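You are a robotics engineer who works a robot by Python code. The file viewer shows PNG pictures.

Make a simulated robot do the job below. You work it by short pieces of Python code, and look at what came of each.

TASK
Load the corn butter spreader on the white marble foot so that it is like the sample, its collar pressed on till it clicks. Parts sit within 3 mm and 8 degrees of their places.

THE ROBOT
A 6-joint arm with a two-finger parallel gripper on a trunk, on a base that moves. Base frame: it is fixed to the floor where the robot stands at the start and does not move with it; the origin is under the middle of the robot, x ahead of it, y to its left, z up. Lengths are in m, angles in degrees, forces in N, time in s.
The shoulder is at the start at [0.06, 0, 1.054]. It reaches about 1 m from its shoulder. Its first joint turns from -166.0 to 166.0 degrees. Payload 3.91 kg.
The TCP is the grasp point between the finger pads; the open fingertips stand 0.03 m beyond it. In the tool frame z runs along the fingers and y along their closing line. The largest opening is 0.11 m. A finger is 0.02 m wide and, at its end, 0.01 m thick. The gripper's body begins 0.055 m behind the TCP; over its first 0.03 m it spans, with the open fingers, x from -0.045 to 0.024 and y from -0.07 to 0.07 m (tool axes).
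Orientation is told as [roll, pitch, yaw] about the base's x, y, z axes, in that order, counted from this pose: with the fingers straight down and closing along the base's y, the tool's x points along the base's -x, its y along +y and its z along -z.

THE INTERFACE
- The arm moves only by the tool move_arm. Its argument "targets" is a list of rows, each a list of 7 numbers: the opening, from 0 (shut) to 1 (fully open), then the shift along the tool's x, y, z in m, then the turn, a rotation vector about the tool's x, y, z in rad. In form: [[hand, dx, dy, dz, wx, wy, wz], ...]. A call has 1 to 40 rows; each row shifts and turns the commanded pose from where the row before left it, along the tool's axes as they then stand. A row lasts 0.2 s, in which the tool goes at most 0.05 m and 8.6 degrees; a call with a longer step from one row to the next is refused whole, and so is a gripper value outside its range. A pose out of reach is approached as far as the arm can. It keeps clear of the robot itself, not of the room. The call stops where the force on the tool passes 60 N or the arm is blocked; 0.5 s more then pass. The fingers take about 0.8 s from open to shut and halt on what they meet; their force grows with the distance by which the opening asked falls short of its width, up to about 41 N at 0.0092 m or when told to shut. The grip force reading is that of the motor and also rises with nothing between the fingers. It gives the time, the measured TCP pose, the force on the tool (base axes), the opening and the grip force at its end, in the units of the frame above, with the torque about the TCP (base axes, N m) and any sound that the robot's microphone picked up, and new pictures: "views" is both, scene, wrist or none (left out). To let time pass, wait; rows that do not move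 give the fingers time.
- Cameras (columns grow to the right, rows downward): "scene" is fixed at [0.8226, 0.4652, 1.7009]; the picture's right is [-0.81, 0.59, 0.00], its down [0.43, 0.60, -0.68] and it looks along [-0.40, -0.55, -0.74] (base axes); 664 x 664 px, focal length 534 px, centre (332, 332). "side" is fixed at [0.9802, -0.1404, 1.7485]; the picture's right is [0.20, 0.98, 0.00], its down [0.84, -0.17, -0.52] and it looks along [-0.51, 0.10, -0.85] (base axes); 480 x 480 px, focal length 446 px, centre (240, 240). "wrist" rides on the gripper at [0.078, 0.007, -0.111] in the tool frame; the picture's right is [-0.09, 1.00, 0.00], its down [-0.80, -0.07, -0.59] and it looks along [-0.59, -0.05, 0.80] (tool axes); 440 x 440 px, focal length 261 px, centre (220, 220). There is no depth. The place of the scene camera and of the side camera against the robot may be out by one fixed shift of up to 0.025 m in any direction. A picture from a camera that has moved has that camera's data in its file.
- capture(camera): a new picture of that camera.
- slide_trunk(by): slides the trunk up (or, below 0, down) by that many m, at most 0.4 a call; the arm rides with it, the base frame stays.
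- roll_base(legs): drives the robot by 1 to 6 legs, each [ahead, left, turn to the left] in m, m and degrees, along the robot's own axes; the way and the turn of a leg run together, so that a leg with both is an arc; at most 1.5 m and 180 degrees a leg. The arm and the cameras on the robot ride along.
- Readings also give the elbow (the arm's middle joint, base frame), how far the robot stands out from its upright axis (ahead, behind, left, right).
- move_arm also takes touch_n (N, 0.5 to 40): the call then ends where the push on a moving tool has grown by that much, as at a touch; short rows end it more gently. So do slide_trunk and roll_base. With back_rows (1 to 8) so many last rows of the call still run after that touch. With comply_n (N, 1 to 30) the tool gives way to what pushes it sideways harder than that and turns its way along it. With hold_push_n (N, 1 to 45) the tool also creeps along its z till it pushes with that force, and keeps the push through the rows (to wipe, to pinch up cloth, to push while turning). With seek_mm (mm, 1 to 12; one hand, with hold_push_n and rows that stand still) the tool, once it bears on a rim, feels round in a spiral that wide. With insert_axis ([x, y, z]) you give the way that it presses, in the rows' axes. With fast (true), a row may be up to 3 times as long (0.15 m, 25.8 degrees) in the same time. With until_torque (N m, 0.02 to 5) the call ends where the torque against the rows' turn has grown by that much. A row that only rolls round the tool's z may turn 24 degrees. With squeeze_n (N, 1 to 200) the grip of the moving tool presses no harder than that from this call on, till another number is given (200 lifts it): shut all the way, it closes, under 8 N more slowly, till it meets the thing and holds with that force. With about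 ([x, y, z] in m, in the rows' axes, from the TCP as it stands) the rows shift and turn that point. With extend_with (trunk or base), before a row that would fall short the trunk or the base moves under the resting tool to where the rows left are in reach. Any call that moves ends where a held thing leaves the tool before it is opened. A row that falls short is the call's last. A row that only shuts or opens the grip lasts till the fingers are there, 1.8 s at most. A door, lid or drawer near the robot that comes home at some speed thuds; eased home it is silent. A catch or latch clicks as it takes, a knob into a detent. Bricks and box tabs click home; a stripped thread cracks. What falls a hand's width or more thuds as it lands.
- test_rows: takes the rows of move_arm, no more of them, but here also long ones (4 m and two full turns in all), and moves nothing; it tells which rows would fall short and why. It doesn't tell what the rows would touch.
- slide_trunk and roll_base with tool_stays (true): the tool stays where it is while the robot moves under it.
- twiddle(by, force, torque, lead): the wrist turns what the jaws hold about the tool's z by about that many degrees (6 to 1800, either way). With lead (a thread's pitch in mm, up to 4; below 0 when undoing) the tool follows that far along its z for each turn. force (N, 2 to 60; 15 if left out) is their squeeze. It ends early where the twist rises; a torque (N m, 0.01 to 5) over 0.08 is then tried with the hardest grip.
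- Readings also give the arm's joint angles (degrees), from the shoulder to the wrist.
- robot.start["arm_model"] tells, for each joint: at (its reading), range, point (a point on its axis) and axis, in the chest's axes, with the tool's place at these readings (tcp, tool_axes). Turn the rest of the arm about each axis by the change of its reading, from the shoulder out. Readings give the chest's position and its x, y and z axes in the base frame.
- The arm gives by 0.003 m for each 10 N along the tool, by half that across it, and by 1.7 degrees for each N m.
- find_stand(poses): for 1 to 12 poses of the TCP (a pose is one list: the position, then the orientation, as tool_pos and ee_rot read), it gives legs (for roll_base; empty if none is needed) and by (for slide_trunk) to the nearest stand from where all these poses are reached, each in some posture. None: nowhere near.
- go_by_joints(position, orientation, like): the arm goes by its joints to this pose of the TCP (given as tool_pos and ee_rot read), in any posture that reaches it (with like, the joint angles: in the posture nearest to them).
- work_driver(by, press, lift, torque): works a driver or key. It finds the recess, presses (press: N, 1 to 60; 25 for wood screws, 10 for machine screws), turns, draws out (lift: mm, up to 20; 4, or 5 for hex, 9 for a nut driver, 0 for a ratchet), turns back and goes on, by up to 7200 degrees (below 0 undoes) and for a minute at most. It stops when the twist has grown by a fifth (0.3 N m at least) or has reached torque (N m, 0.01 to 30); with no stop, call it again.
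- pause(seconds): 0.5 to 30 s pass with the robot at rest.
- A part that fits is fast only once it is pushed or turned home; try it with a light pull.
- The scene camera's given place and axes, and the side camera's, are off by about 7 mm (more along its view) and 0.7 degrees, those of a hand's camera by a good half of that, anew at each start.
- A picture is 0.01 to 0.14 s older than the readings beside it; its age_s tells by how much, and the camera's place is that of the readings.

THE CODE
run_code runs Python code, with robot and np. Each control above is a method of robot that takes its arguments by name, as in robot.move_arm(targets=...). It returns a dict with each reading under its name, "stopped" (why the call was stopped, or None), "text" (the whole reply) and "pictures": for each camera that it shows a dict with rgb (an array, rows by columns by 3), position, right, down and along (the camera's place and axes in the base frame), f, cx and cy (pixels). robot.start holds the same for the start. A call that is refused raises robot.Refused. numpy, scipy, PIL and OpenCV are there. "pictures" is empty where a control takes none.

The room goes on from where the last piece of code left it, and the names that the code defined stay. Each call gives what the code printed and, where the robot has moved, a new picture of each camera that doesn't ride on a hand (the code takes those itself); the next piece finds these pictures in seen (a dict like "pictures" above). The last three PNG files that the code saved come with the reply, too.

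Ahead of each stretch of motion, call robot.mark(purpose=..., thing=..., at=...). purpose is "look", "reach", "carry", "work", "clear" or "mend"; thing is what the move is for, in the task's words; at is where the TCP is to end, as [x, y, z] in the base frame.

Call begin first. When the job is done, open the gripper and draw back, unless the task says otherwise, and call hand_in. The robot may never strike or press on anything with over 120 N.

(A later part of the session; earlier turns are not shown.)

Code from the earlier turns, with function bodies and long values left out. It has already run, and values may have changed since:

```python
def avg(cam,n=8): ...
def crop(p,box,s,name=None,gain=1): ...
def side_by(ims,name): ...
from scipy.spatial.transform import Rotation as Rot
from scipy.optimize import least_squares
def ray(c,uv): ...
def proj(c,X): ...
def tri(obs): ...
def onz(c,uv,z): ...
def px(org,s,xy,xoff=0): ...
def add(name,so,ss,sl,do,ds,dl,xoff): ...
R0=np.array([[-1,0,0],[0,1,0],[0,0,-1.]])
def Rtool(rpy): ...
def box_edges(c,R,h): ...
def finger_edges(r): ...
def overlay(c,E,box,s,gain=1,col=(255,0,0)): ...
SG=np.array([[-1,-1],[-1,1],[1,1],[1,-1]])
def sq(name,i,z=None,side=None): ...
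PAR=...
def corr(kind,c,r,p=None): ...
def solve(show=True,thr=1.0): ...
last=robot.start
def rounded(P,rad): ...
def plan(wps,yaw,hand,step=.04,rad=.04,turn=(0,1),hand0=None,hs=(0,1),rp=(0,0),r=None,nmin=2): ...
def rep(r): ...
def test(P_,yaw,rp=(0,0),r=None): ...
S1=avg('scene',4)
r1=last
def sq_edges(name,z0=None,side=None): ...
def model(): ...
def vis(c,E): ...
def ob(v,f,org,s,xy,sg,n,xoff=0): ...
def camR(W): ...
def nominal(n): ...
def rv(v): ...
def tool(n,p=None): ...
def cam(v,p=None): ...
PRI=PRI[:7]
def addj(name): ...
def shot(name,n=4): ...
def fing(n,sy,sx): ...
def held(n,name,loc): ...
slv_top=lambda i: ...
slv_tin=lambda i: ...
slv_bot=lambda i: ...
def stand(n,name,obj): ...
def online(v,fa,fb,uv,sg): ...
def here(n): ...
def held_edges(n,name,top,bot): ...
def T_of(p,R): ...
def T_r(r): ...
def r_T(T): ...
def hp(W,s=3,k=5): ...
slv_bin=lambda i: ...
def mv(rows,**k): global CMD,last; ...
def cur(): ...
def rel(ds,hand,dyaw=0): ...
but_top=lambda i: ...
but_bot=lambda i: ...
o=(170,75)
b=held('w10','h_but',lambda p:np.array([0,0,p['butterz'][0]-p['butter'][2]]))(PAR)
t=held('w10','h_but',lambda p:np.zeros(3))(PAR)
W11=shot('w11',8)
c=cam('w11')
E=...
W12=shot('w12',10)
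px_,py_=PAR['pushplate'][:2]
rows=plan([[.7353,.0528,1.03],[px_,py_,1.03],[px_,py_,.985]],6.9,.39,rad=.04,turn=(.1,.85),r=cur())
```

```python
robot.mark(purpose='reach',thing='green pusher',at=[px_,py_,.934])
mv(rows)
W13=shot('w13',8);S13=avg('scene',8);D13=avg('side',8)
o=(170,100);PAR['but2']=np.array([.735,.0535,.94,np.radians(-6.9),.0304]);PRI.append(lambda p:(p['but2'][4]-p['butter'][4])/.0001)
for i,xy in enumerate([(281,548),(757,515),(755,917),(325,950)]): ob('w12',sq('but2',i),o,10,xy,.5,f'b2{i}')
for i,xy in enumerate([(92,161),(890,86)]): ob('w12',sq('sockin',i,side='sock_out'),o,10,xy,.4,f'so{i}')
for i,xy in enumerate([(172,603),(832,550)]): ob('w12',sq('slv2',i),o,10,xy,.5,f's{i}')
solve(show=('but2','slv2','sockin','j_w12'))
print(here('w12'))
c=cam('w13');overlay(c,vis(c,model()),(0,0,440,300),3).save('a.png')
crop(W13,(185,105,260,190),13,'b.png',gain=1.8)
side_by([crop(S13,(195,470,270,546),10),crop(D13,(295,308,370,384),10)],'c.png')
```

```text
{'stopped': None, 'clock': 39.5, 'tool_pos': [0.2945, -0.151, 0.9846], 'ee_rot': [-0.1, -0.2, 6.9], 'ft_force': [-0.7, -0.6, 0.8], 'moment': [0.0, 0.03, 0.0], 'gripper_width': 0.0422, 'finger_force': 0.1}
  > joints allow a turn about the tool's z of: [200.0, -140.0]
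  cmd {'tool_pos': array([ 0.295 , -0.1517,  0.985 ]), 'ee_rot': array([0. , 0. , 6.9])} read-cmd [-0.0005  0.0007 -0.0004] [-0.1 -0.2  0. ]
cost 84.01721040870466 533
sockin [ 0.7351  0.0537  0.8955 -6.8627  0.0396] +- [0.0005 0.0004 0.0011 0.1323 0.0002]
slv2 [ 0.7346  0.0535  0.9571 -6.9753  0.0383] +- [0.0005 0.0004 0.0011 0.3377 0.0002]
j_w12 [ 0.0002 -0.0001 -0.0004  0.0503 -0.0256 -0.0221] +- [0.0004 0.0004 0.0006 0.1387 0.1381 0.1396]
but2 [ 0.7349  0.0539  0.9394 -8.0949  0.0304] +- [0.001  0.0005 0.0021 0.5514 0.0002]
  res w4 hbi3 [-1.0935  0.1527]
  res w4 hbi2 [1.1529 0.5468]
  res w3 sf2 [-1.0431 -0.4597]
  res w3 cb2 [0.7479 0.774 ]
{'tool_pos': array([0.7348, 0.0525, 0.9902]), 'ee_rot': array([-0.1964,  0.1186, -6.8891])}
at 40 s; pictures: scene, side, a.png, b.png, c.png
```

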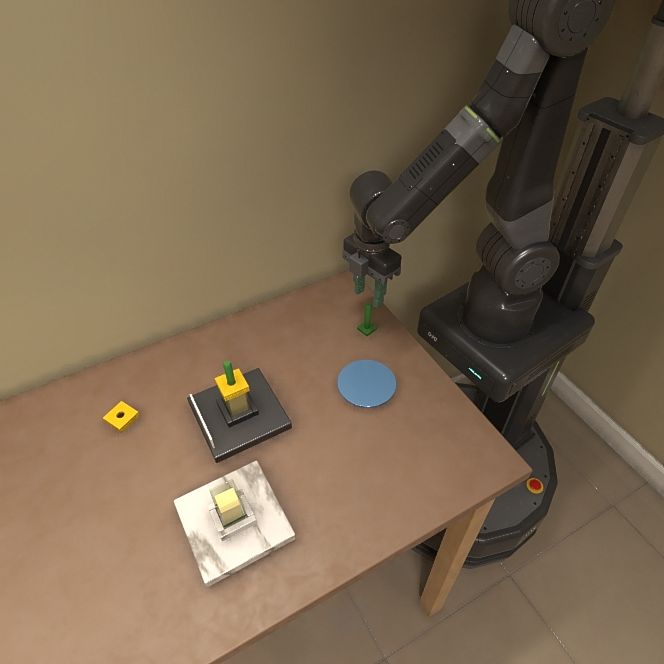

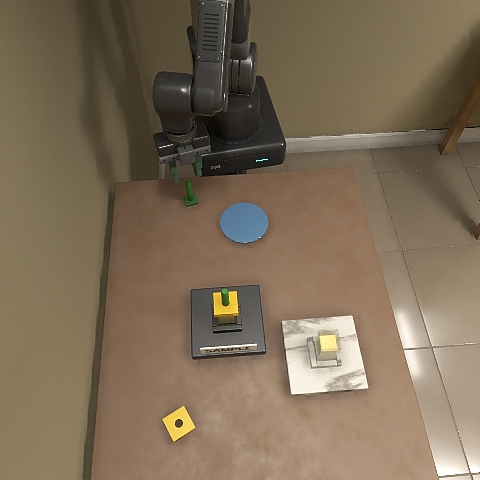

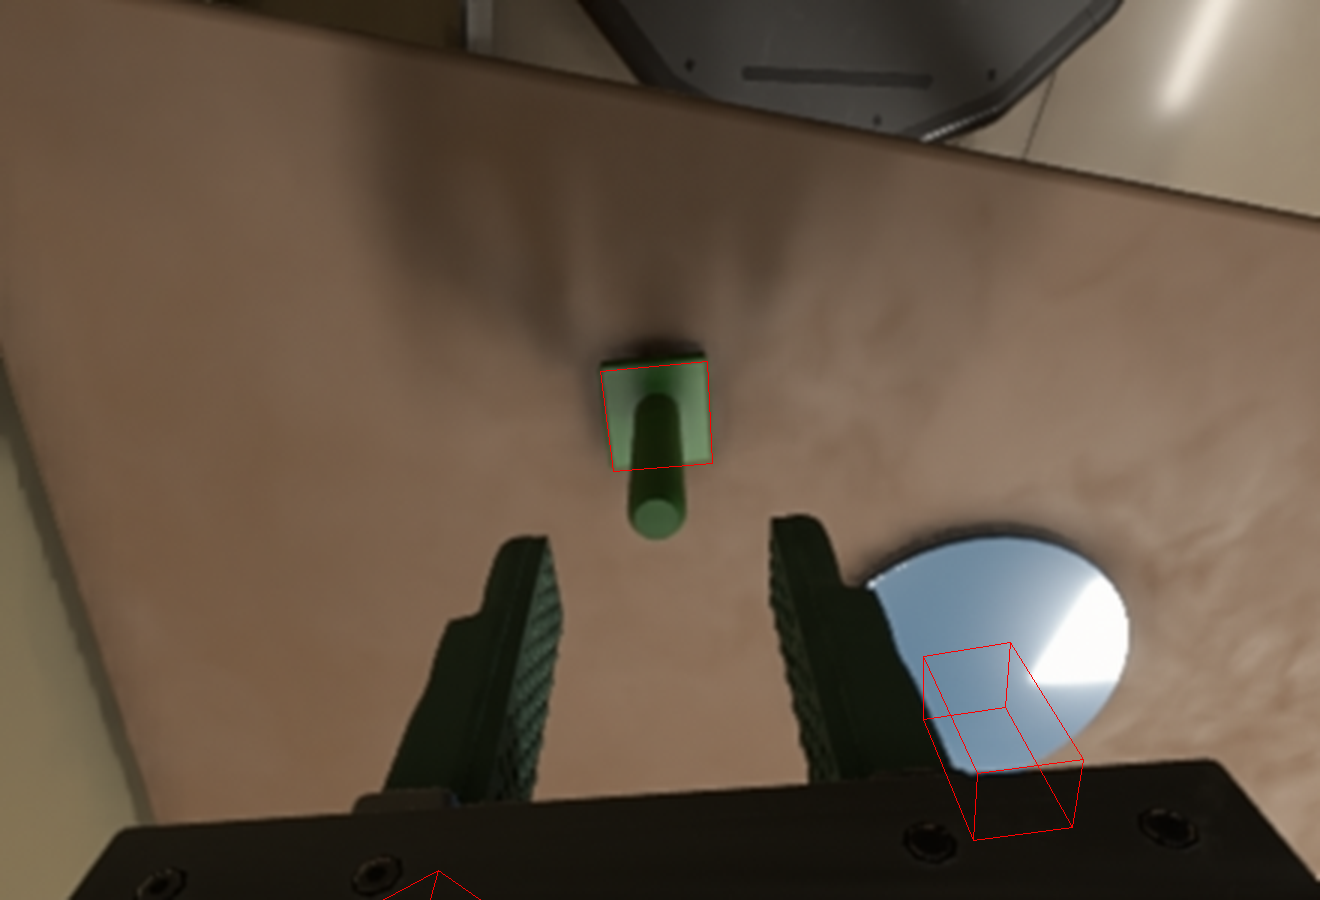

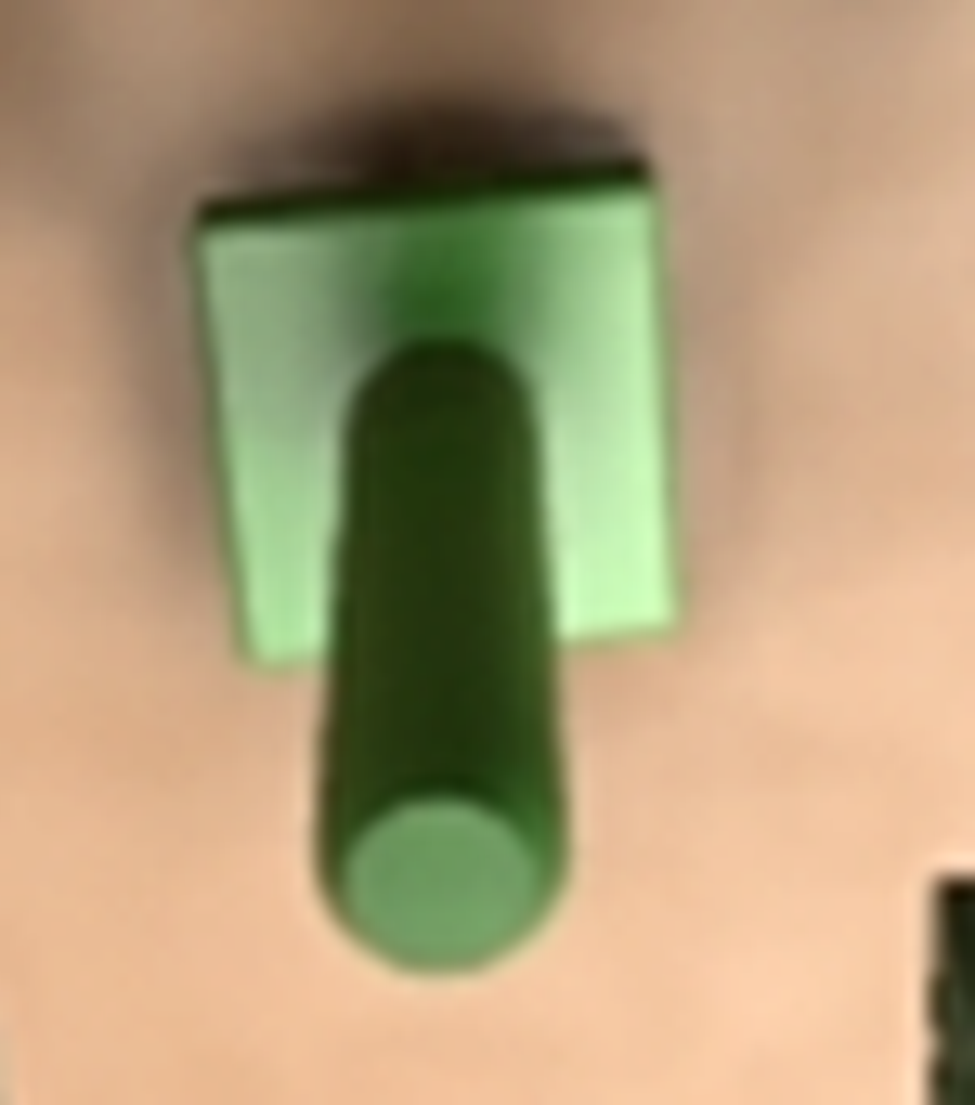

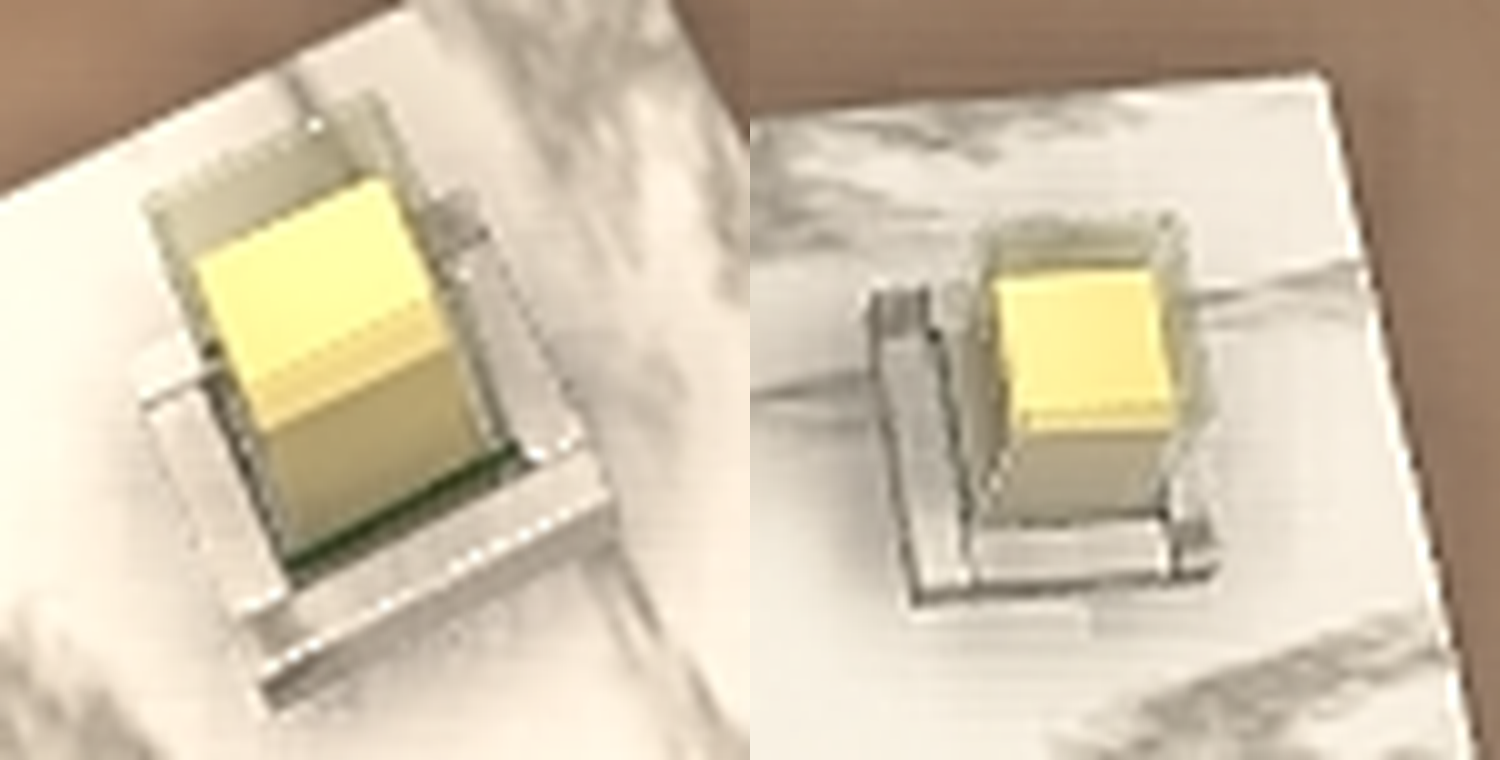

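```python
o=(185,105)
for i,xy in enumerate([(190,232),(661,188),(684,634),(241,672)]): ob('w13',sq('pushplate',i),o,13,xy,.35,f'p{i}')
ob('w13',lambda p:np.r_[p['pushplate'][:2],p['pushz']],o,13,(441,881),.35,'ptop')
for i,xy in enumerate([(383,171),(453,343),(267,436),(193,263)]): ob('scene',sq('but2',i,side='but_fix'),(195,470),10,xy,.4,f'b2{i}')
for i,xy in enumerate([(994,277),(1154,267),(1177,425),(1017,433)]): ob('side',sq('but2',i,side='but_fix'),(295,308),10,xy,.4,f'b2{i}',750)
solve(show=('but2','pushplate','pushz','j_w13','tablez','spushz'))
h=here('w13');print(h,cur())
d=PAR['pushplate'][:2]-h['tool_pos'][:2];print(d)
assert np.linalg.norm(d)<.003
g=np.r_[cur()['tool_pos'][:2]+d,PAR['pushz'][0]+.002];yw=np.degrees(PAR['pushplate'][3])
robot.mark(purpose='reach',thing='green pusher',at=list(g))
mv(plan([g],yw,.28,hand0=.39,step=.02,r=cur()))
mv([[0,0,0,0,0,0,0]],squeeze_n=18)
W14=shot('w14',6)
robot.mark(purpose='carry',thing='green pusher, onto the butter in the sleeve',at=[.735,.0535,1.016])
mv(plan([g+[0,0,.025]],yw,0,step=.013,r=cur()))
W15=shot('w15',6)
side_by([crop(W14,(180,125,265,240),8,gain=1.6),crop(W15,(180,125,265,240),8,gain=1.6)],'a.png')
```

```text
cost 89.51520130849585 559
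pushplate [ 0.2945 -0.1521  0.8671  6.8737  0.0306] +- [0.0006 0.0005 0.0012 0.4411 0.0002]
pushz [0.9336] +- [0.0011]
spushz [1.0166] +- [0.0012]
tablez [0.8595] +- [0.001]
j_w13 [ 0.0002  0.0001  0.0001 -0.0328 -0.0022 -0.0007] +- [0.0006 0.0005 0.0007 0.1294 0.1398 0.1489]
but2 [ 0.735   0.0539  0.9394 -8.1367  0.0304] +- [0.0005 0.0004 0.0011 0.4215 0.0002]
  res w4 hbi3 [-1.0856  0.1394]
  res w4 hbi2 [1.1442 0.5336]
  res w3 sf2 [-1.0487 -0.4883]
  res w3 cb2 [0.7517 0.7789]
{'tool_pos': array([ 0.2954, -0.1508,  0.9842]), 'ee_rot': array([-0.2078, -0.2776,  6.9162])} {'tool_pos': array([ 0.295 , -0.1517,  0.985 ]), 'ee_rot': array([0. , 0. , 6.9])}
[-0.0009 -0.0012]
{'stopped': None, 'clock': 41.0, 'tool_pos': [0.2927, -0.1523, 0.9349], 'ee_rot': [0.1, -0.2, 6.9], 'ft_force': [-0.5, 0.9, 0.0], 'moment': [-0.03, 0.01, -0.02], 'gripper_width': 0.0303, 'finger_force': 0.1}
  > joints allow a turn about the tool's z of: [200.0, -140.0]
  cmd {'tool_pos': array([ 0.2941, -0.153 ,  0.9356]), 'ee_rot': array([0.    , 0.    , 6.8737])} read-cmd [-0.0014  0.0007 -0.0007] [ 0.1    -0.2     0.0263]
{'stopped': None, 'clock': 42.1, 'tool_pos': [0.2925, -0.1526, 0.9351], 'ee_rot': [0.2, -0.1, 6.9], 'ft_force': [-0.2, -0.1, 2.5], 'moment': [0.0, 0.05, 0.01], 'gripper_width': 0.0133, 'finger_force': 11.8}
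  > mean force: [-0.04, 0.07, 0.51]
  > joints allow a turn about the tool's z of: [200.0, -140.0]
  cmd {'tool_pos': array([ 0.2941, -0.153 ,  0.9356]), 'ee_rot': array([0.    , 0.    , 6.8737])} read-cmd [-0.0016  0.0004 -0.0005] [ 0.2    -0.1     0.0263]
{'stopped': None, 'clock': 43.8, 'tool_pos': [0.2934, -0.154, 0.9612], 'ee_rot': [0.1, 0.1, 6.9], 'ft_force': [-0.3, 0.2, -0.7], 'moment': [-0.01, 0.0, -0.01], 'gripper_width': 0.0131, 'finger_force': 19.0}
  > joints allow a turn about the tool's z of: [200.0, -140.0]
  cmd {'tool_pos': array([ 0.2941, -0.153 ,  0.9606]), 'ee_rot': array([0.    , 0.    , 6.8737])} read-cmd [-0.0007 -0.001   0.0006] [0.1    0.1    0.0263]
at 44 s; pictures: scene, side, a.png
```

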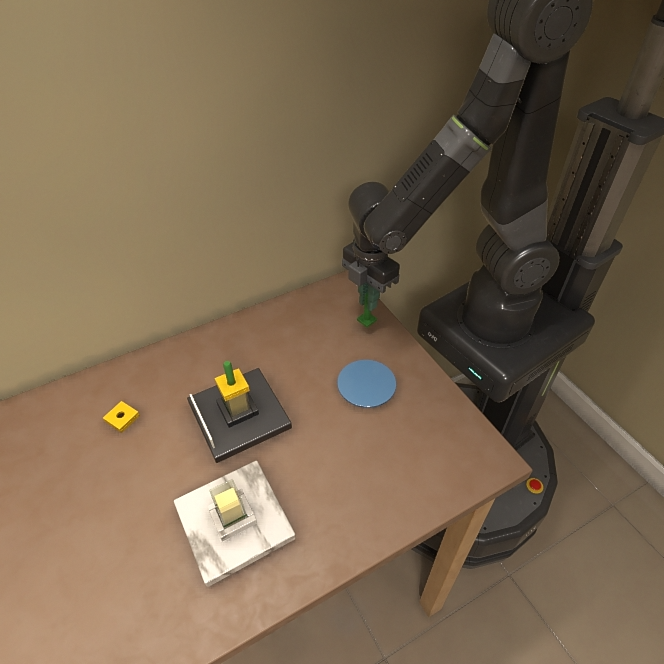

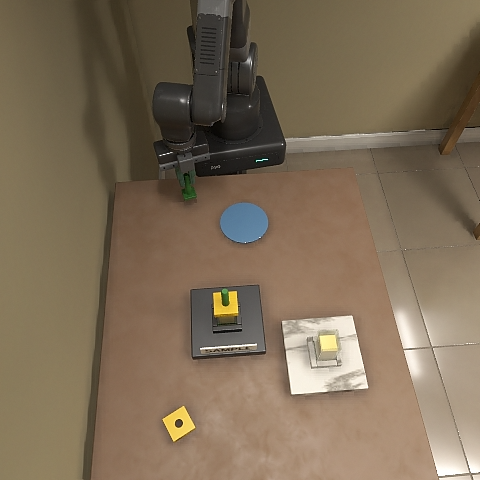

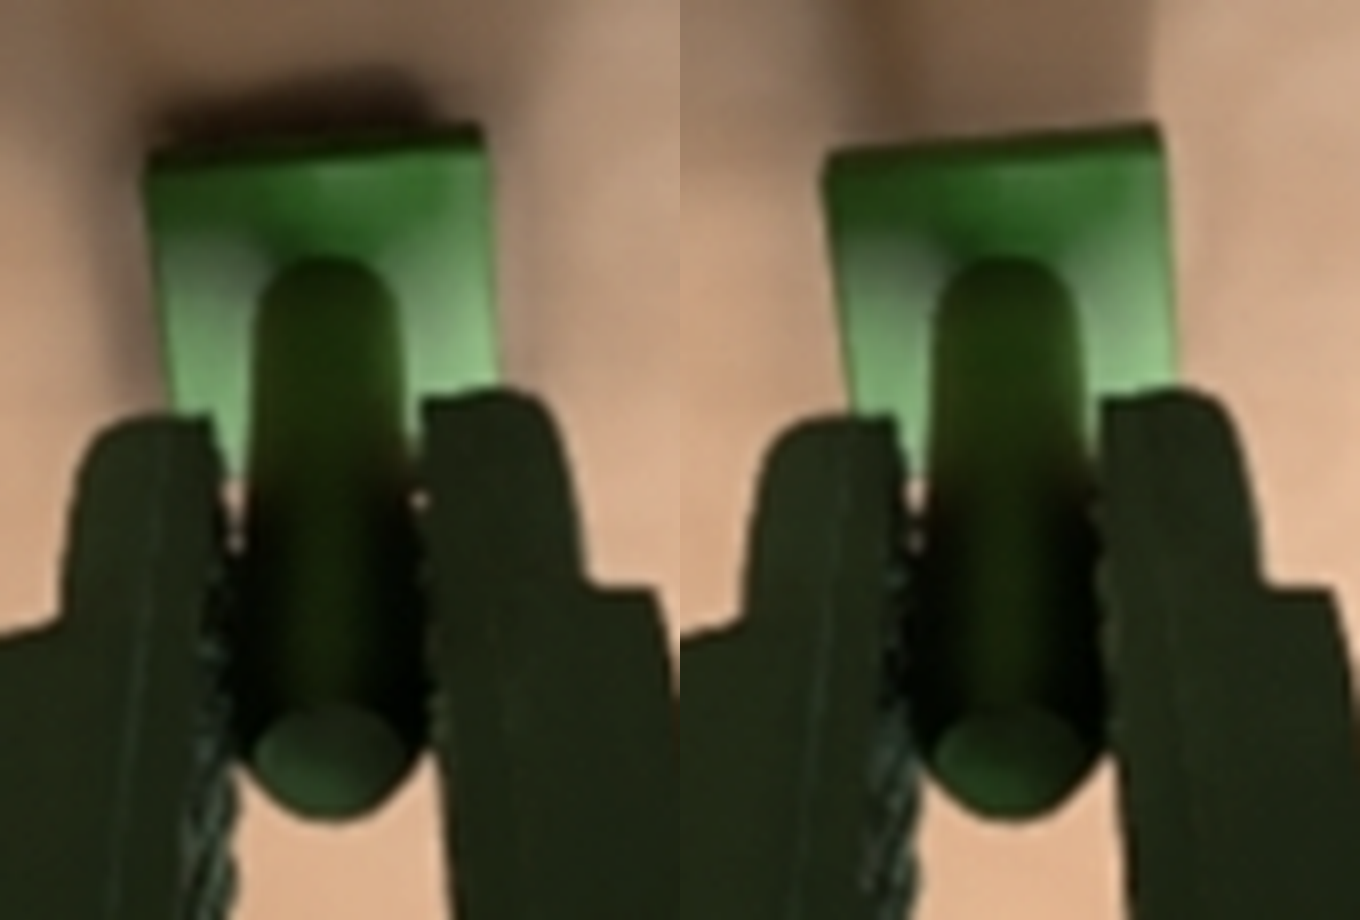

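```python
mv(plan([[.31,-.145,1.08],[.7348,.053,1.08],[.7348,.053,1.046]],-6.95,0,rad=[.1,.05],step=.036,turn=(.05,.85),r=cur()))
W16=shot('w16',12)
crop(W16,(170,80,265,235),9,'a.png')
crop(hp(W16),(175,85,260,175),12,'b.png')
```

```text
{'stopped': None, 'clock': 48.8, 'tool_pos': [0.7344, 0.0522, 1.0477], 'ee_rot': [0.1, -0.2, -6.8], 'ft_force': [0.0, 0.1, -1.0], 'moment': [-0.01, -0.01, -0.01], 'gripper_width': 0.0131, 'finger_force': 18.6}
  > joints allow a turn about the tool's z of: [150.0, -190.0]
  cmd {'tool_pos': array([0.7348, 0.053 , 1.046 ]), 'ee_rot': array([ 0.  ,  0.  , -6.95])} read-cmd [-0.0004 -0.0008  0.0017] [ 0.1  -0.2   0.15]
at 49 s; pictures: scene, side, a.png, b.png
```

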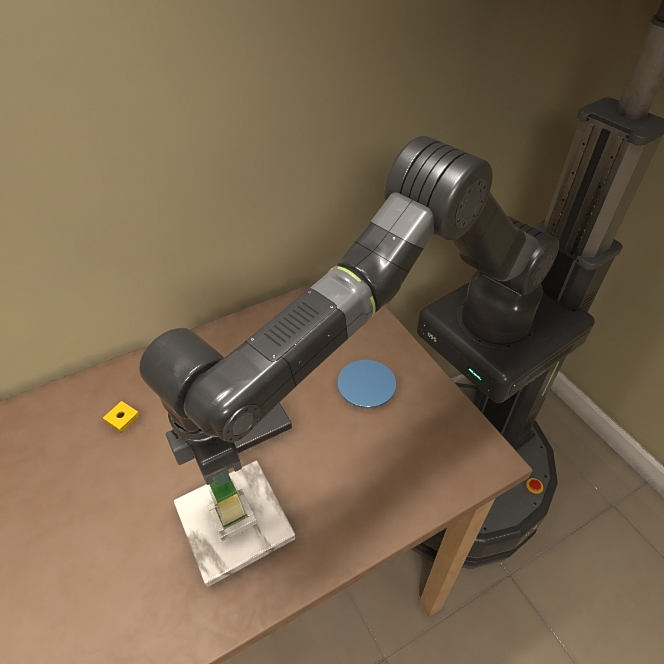

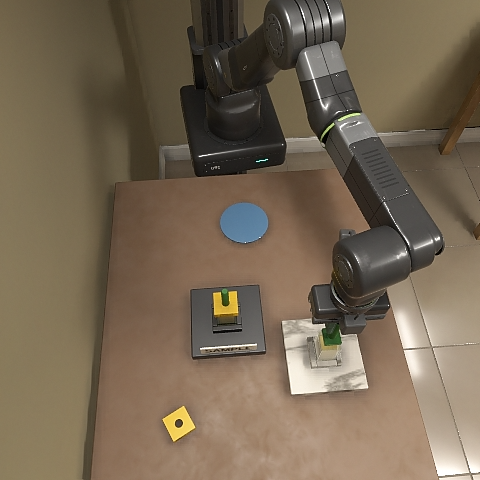

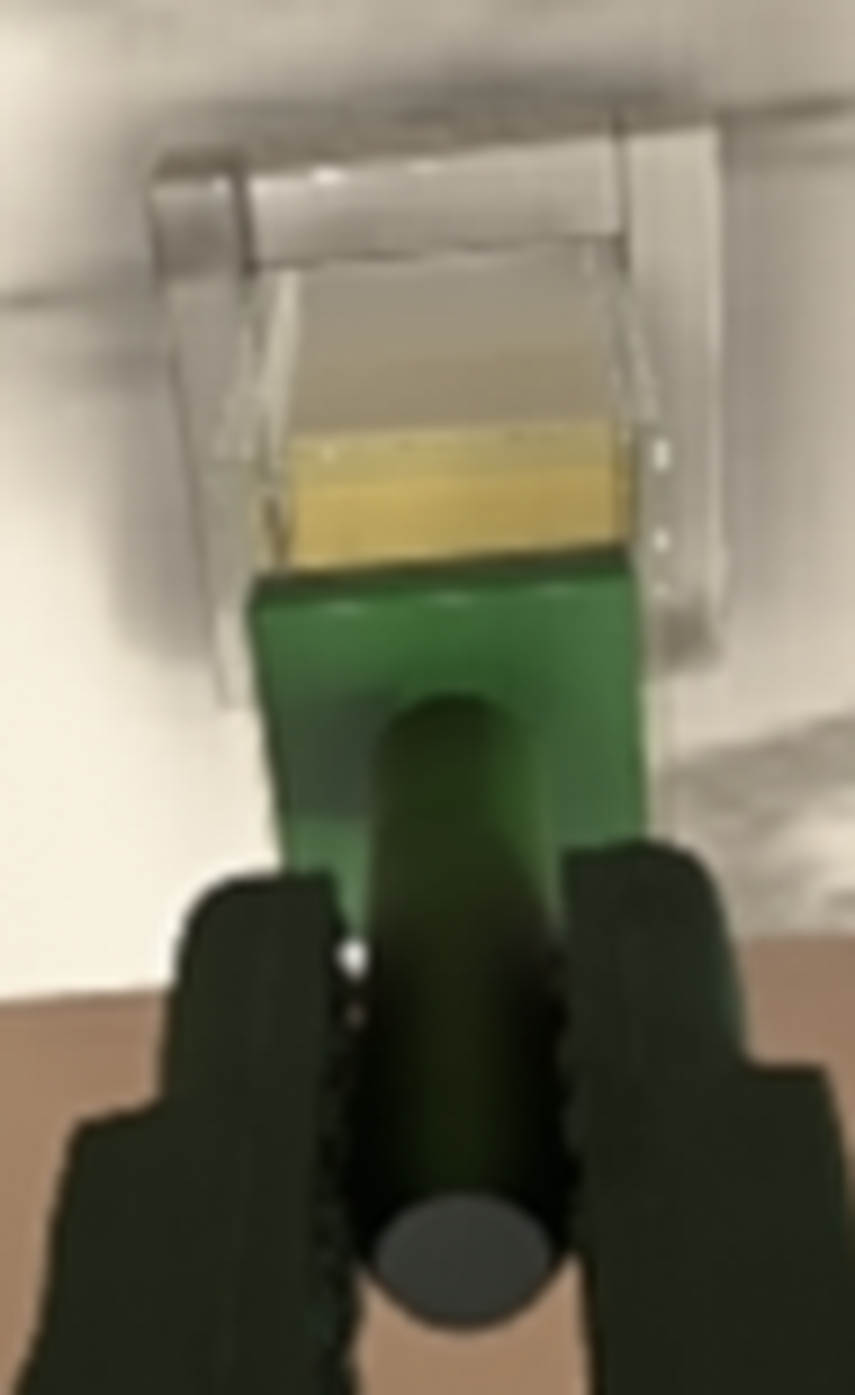

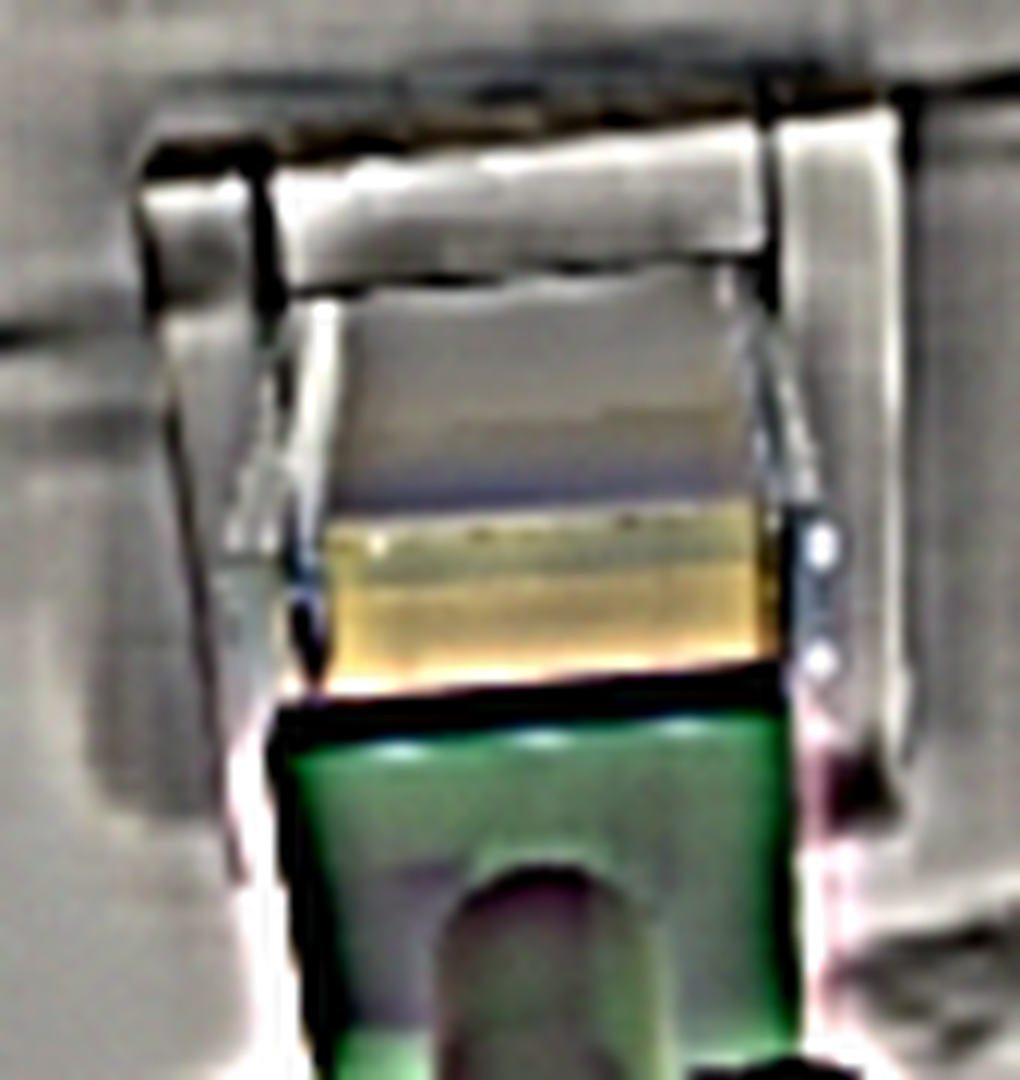

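```python
o=(175,85)
for i,xy in enumerate([(132,185),(906,108),(912,832),(232,884)]): ob('w16',sq('sockin',i,side='sock_out'),o,12,xy,.4,f'so{i}')
for i,xy in enumerate([(217,560),(830,502)]): ob('w16',sq('slv2',i),o,12,xy,.5,f's{i}')
online('w16',sq('slv2',0),sq('slv2',1),px(o,12,(550,528)),.3)
online('w16',sq('slv2',0,side='slv_in'),sq('slv2',1,side='slv_in'),px(o,12,(550,577)),.4)
PAR['h_push']=np.array([0,0,-.002,0,0,0.]);o=(170,80)
pl=lambda i:(lambda p:np.r_[SG[i]*p['pushplate'][4]/2,p['pushplate'][2]-p['pushz'][0]])
plb=lambda i:(lambda p:np.r_[SG[i]*p['pushplate'][4]/2,p['tablez'][0]-p['pushz'][0]])
for i,xy in enumerate([(247,609),(638,576)]): ob('w16',held('w16','h_push',pl(i)),o,9,xy,.4,f'hp{i}')
for i,xy in enumerate([(254,575),(630,543)]): ob('w16',held('w16','h_push',plb(i)),o,9,xy,.4,f'hpb{i}')
ob('w16',held('w16','h_push',lambda p:np.zeros(3)),o,9,(463,1260),.5,'hptop')
online('w16',held('w16','h_push',pl(0)),held('w16','h_push',pl(3)),px(o,9,(281,860)),.4)
online('w16',held('w16','h_push',pl(1)),held('w16','h_push',pl(2)),px(o,9,(648,830)),.4)
def stand2(p):
    t,R=tool('w14',p);U=R@R0;X=t+U@p['h_push'][:3];d=U.T@(X-np.r_[p['pushplate'][:2],p['pushz']]);up=U@rv(p['h_push'][3:])[:,2]
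    return np.r_[d[0]/.0003,d[2]/.0002,up[:2]/.004,p['h_push'][1]/.0002]
PRI.append(stand2)
solve(show=('h_push','slv2','sockin','j_w16','slv_in','pushplate'))
b=held('w16','h_push',lambda p:np.array([0,0,p['tablez'][0]-p['pushz'][0]]))(PAR);t=held('w16','h_push',lambda p:np.zeros(3))(PAR)
print('bottom',b-PAR['slv2'][:3],'top',t-PAR['slv2'][:3],here('w16'),cur())
```

```text
cost 100.26744002329158 608
sockin [ 0.7352  0.0535  0.8955 -6.8845  0.0396] +- [0.0005 0.0004 0.0011 0.1248 0.0002]
pushplate [ 0.2947 -0.152   0.8672  6.882   0.0305] +- [0.0005 0.0005 0.0011 0.4438 0.0002]
slv_in [0.0325] +- [0.0002]
slv2 [ 0.7347  0.0533  0.9575 -6.9247  0.0383] +- [0.0005 0.0004 0.0011 0.3126 0.0002]
j_w16 [-0.0004  0.0007 -0.0002  0.0263 -0.1012  0.0125] +- [0.0004 0.0004 0.0006 0.1327 0.1361 0.1369]
h_push [ 0.0015  0.     -0.0005  0.0674  0.0209 -0.1582] +- [0.0005 0.0002 0.0011 0.1633 0.2344 0.4492]
  res w4 hbi3 [-1.0808  0.1491]
  res w4 hbi2 [1.1456 0.5423]
  res w3 sf2 [-1.0607 -0.4831]
  res w3 cb2 [0.7754 0.7409]
  res w16 so3 [0.7926 0.9723]
bottom [ 0.0006 -0.0003  0.0152] top [ 0.0002 -0.0004  0.0893] {'tool_pos': array([0.7335, 0.053 , 1.0473]), 'ee_rot': array([ 0.0789, -0.3253, -6.8386])} {'tool_pos': array([0.7348, 0.053 , 1.046 ]), 'ee_rot': array([ 0.  ,  0.  , -6.95])}
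at 49 s; pictures: none, as the robot has not moved
```

```python
mv(rel([(-.0003,.0002,-.003),(-.0001,.0001,-.004),(0,0,-.004),(0,0,-.003),(0,0,-.003)]+[(0,0,-.004)]*3+[(0,0,-.002)]*5,0),touch_n=3)
W17=shot('w17',8)
crop(W17,(170,95,270,240),8,'a.png')
print(held('w17','h_push',lambda p:np.zeros(3))(PAR))
```

```text
{'stopped': "stopped in row 11: the force on the tool changed by as much as was asked; the commanded pose now lies on the row's line, as far along as the tool got", 'clock': 51.4, 'tool_pos': [0.7339, 0.0532, 1.0148], 'ee_rot': [0.0, -0.1, -6.8], 'ft_force': [-0.4, -0.6, -0.2], 'moment': [0.0, -0.01, 0.0], 'gripper_width': 0.0131, 'finger_force': 18.2}
  > joints allow a turn about the tool's z of: [150.0, -190.0]
  > stopped in row 11: the force on the tool changed by as much as was asked; the commanded pose now lies on the row's line, as far along as the tool got
  cmd {'tool_pos': array([0.7344, 0.0533, 1.0148]), 'ee_rot': array([ 0.  ,  0.  , -6.95])} read-cmd [-0.0005 -0.0001  0.    ] [ 0.   -0.1   0.15]
[0.736  0.0533 1.0141]
at 51 s; pictures: scene, side, a.png
```

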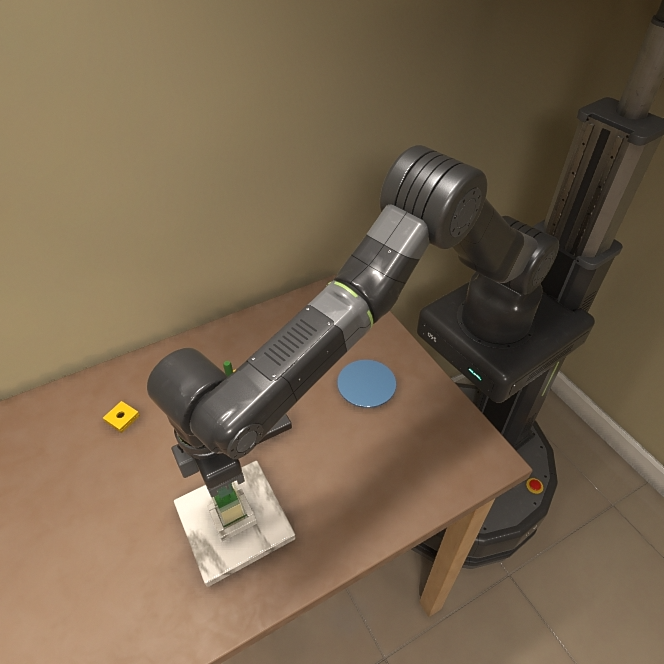

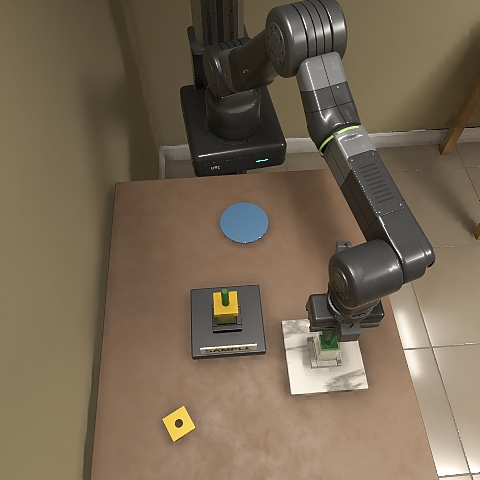

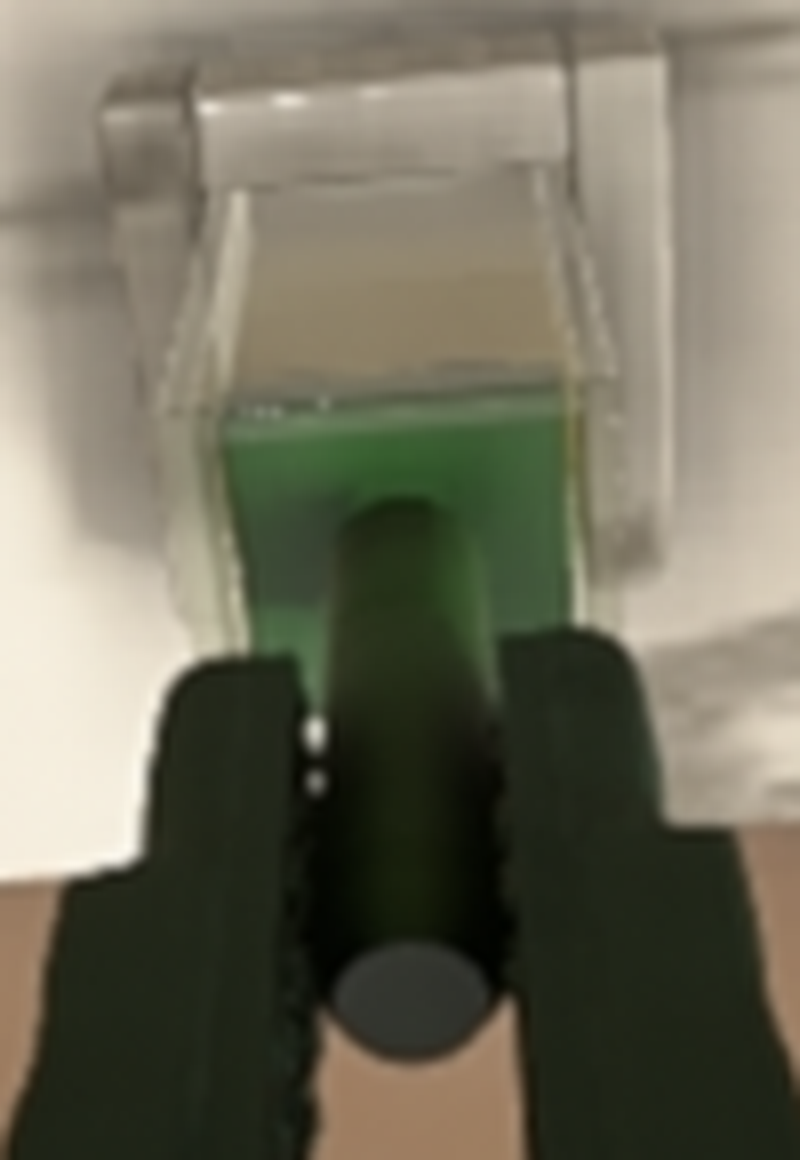

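```python
AM=robot.start['arm_model']
def fk(q,chest):
    T=np.eye(4);out=[]
    for i in range(7):
        P_=np.array(AM['point'][i]);a=np.array(AM['axis'][i])
        out.append((T[:3,:3]@P_+T[:3,3]+chest,T[:3,:3]@a))
        R=rv(a*np.radians(q[i]-AM['at'][i]));T=T@T_of(P_-R@P_,R)
    return out,T[:3,:3]@AM['tcp']+T[:3,3]+chest,T[:3,:3]@np.array(AM['tool_axes']).T
def ik(P_,rpy,chest,q0):
    Rb=Rtool(rpy)
    def res(x):
        _,t,R=fk(np.insert(x,2,0),chest);return np.r_[t-P_,Rot.from_matrix(R.T@Rb).as_rotvec()*.2]
    s=least_squares(res,np.delete(q0,2));return np.insert(s.x,2,0),s.cost
print(PAR['collar'],PAR['tablez'],last['chest position'])
stem=np.r_[PAR['scollar'][:2],PAR['spushz']]
for dz,lean in[(0,0),(.045,0),(0,-5),(0,-8)]:
    ch=np.array(last['chest position'])+[0,0,dz]
    q,c_=ik(np.r_[PAR['collar'][:2],.8922],[0,lean,21.1],ch,np.array(last['joint angles']))
    J,_,_=fk(q,ch);P_,a=J[4];d=stem-P_
    print(dz,lean,q,c_,'along',d@a,'dist',np.linalg.norm(d-(d@a)*a))
J,t,_=fk(r1['joint angles'],np.array(r1['chest position']));P_,a=J[4];b=J[3][1];n=np.cross(a,b)
E=[]
for s in(.0,.05,.1,.15,.25):
    C=[P_+a*s+.045*(np.cos(u)*b+np.sin(u)*n) for u in np.linspace(0,2*np.pi,25)];E+=list(zip(C,C[1:]))
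c=cam('scene');c['rgb']=S1['rgb'];overlay(c,E,(180,60,440,300),4,gain=1.5).save('a.png')
```

```text
[ 0.8078 -0.2464  0.8734  0.3676  0.0466] [0.8596] [0.0026, 0.0008, 1.0537]
0 0 [ 13.5539  83.918    0.       6.3334  -0.0307  89.7294 -34.658 ] 6.928236926832687e-15 along 0.03998995730286784 dist 0.08261592698011569
0.045 0 [ 13.5557  86.7836   0.       7.2747  -0.0308  85.9224 -34.6578] 1.0576254204607484e-14 along 0.045849146603531885 dist 0.09587670741374646
0 -5 [ 14.3185  79.6662   0.      15.158    2.9002  81.0893 -35.7713] 8.579655842124311e-19 along 0.06055247025665355 dist 0.10122851020133845
0 -8 [ 14.7955  77.7208   0.      19.23     4.7816  76.5795 -36.7495] 2.0691724153117483e-20 along 0.0719484456064997 dist 0.10886985639193789
at 51 s; pictures: a.png
```

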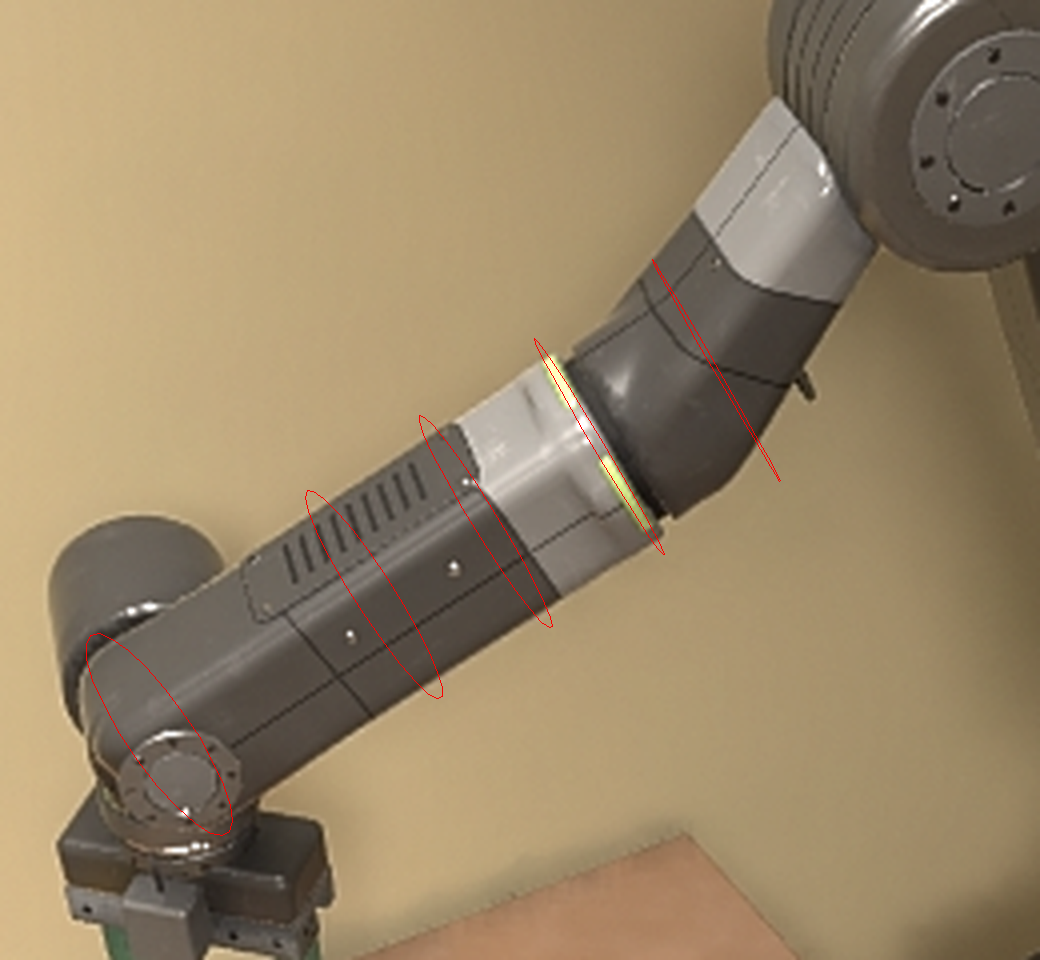

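```python
p=cur()['tool_pos']
rows=plan([[p[0],p[1],1.085],[.785,-.238,1.0],[.803,-.245,.92]],21.1,.66,hand0=.3,hs=(.05,.5),rad=[.035,.06],turn=(.15,.85),step=.036,r=cur())
t=robot.test_rows(targets=rows)['text'];print(len(rows),t);assert 'every row' in t
robot.mark(purpose='clear',thing='green pusher',at=[p[0],p[1],1.06])
mv([[.3,0,0,0,0,0,0]])
robot.mark(purpose='reach',thing='yellow collar',at=[.8078,-.2464,.892])
mv(rows);print(last['joint angles'],last['chest position'])
W18=shot('w18',8);S18=avg('scene',8);D18=avg('side',8)
c=cam('w18');overlay(c,vis(c,model()),(0,0,440,300),3).save('a.png')
crop(W18,(170,130,275,230),11,'b.png')
side_by([crop(S18,(195,460,270,546),10),crop(D18,(295,308,370,384),10)],'c.png')
```

```text
14 every row is in reach
{'stopped': None, 'clock': 52.1, 'tool_pos': [0.7348, 0.0542, 1.0152], 'ee_rot': [0.0, -0.1, -6.8], 'ft_force': [0.3, -0.2, 0.6], 'moment': [0.01, 0.04, -0.06], 'gripper_width': 0.0333, 'finger_force': 0.1}
  > mean force: [0.02, -0.03, 0.21]
  > joints allow a turn about the tool's z of: [150.0, -190.0]
  cmd {'tool_pos': array([0.7344, 0.0533, 1.0148]), 'ee_rot': array([ 0.  ,  0.  , -6.95])} read-cmd [0.0004 0.0009 0.0004] [ 0.   -0.1   0.15]
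{'stopped': None, 'clock': 56.0, 'tool_pos': [0.8017, -0.2452, 0.9214], 'ee_rot': [0.0, -0.1, 21.0], 'ft_force': [1.0, 0.2, 0.0], 'moment': [0.0, -0.03, 0.03], 'gripper_width': 0.0724, 'finger_force': 0.1}
  > joints allow a turn about the tool's z of: [200.0, -130.0]
  cmd {'tool_pos': array([ 0.803, -0.245,  0.92 ]), 'ee_rot': array([ 0. ,  0. , 21.1])} read-cmd [-0.0013 -0.0002  0.0014] [ 0.  -0.1 -0.1]
[13.5, 80.2, 0.0, 9.4, 0.0, 90.2, -34.5] [0.0021, -0.0006, 1.0543]
at 56 s; pictures: scene, side, a.png, b.png, c.png
```

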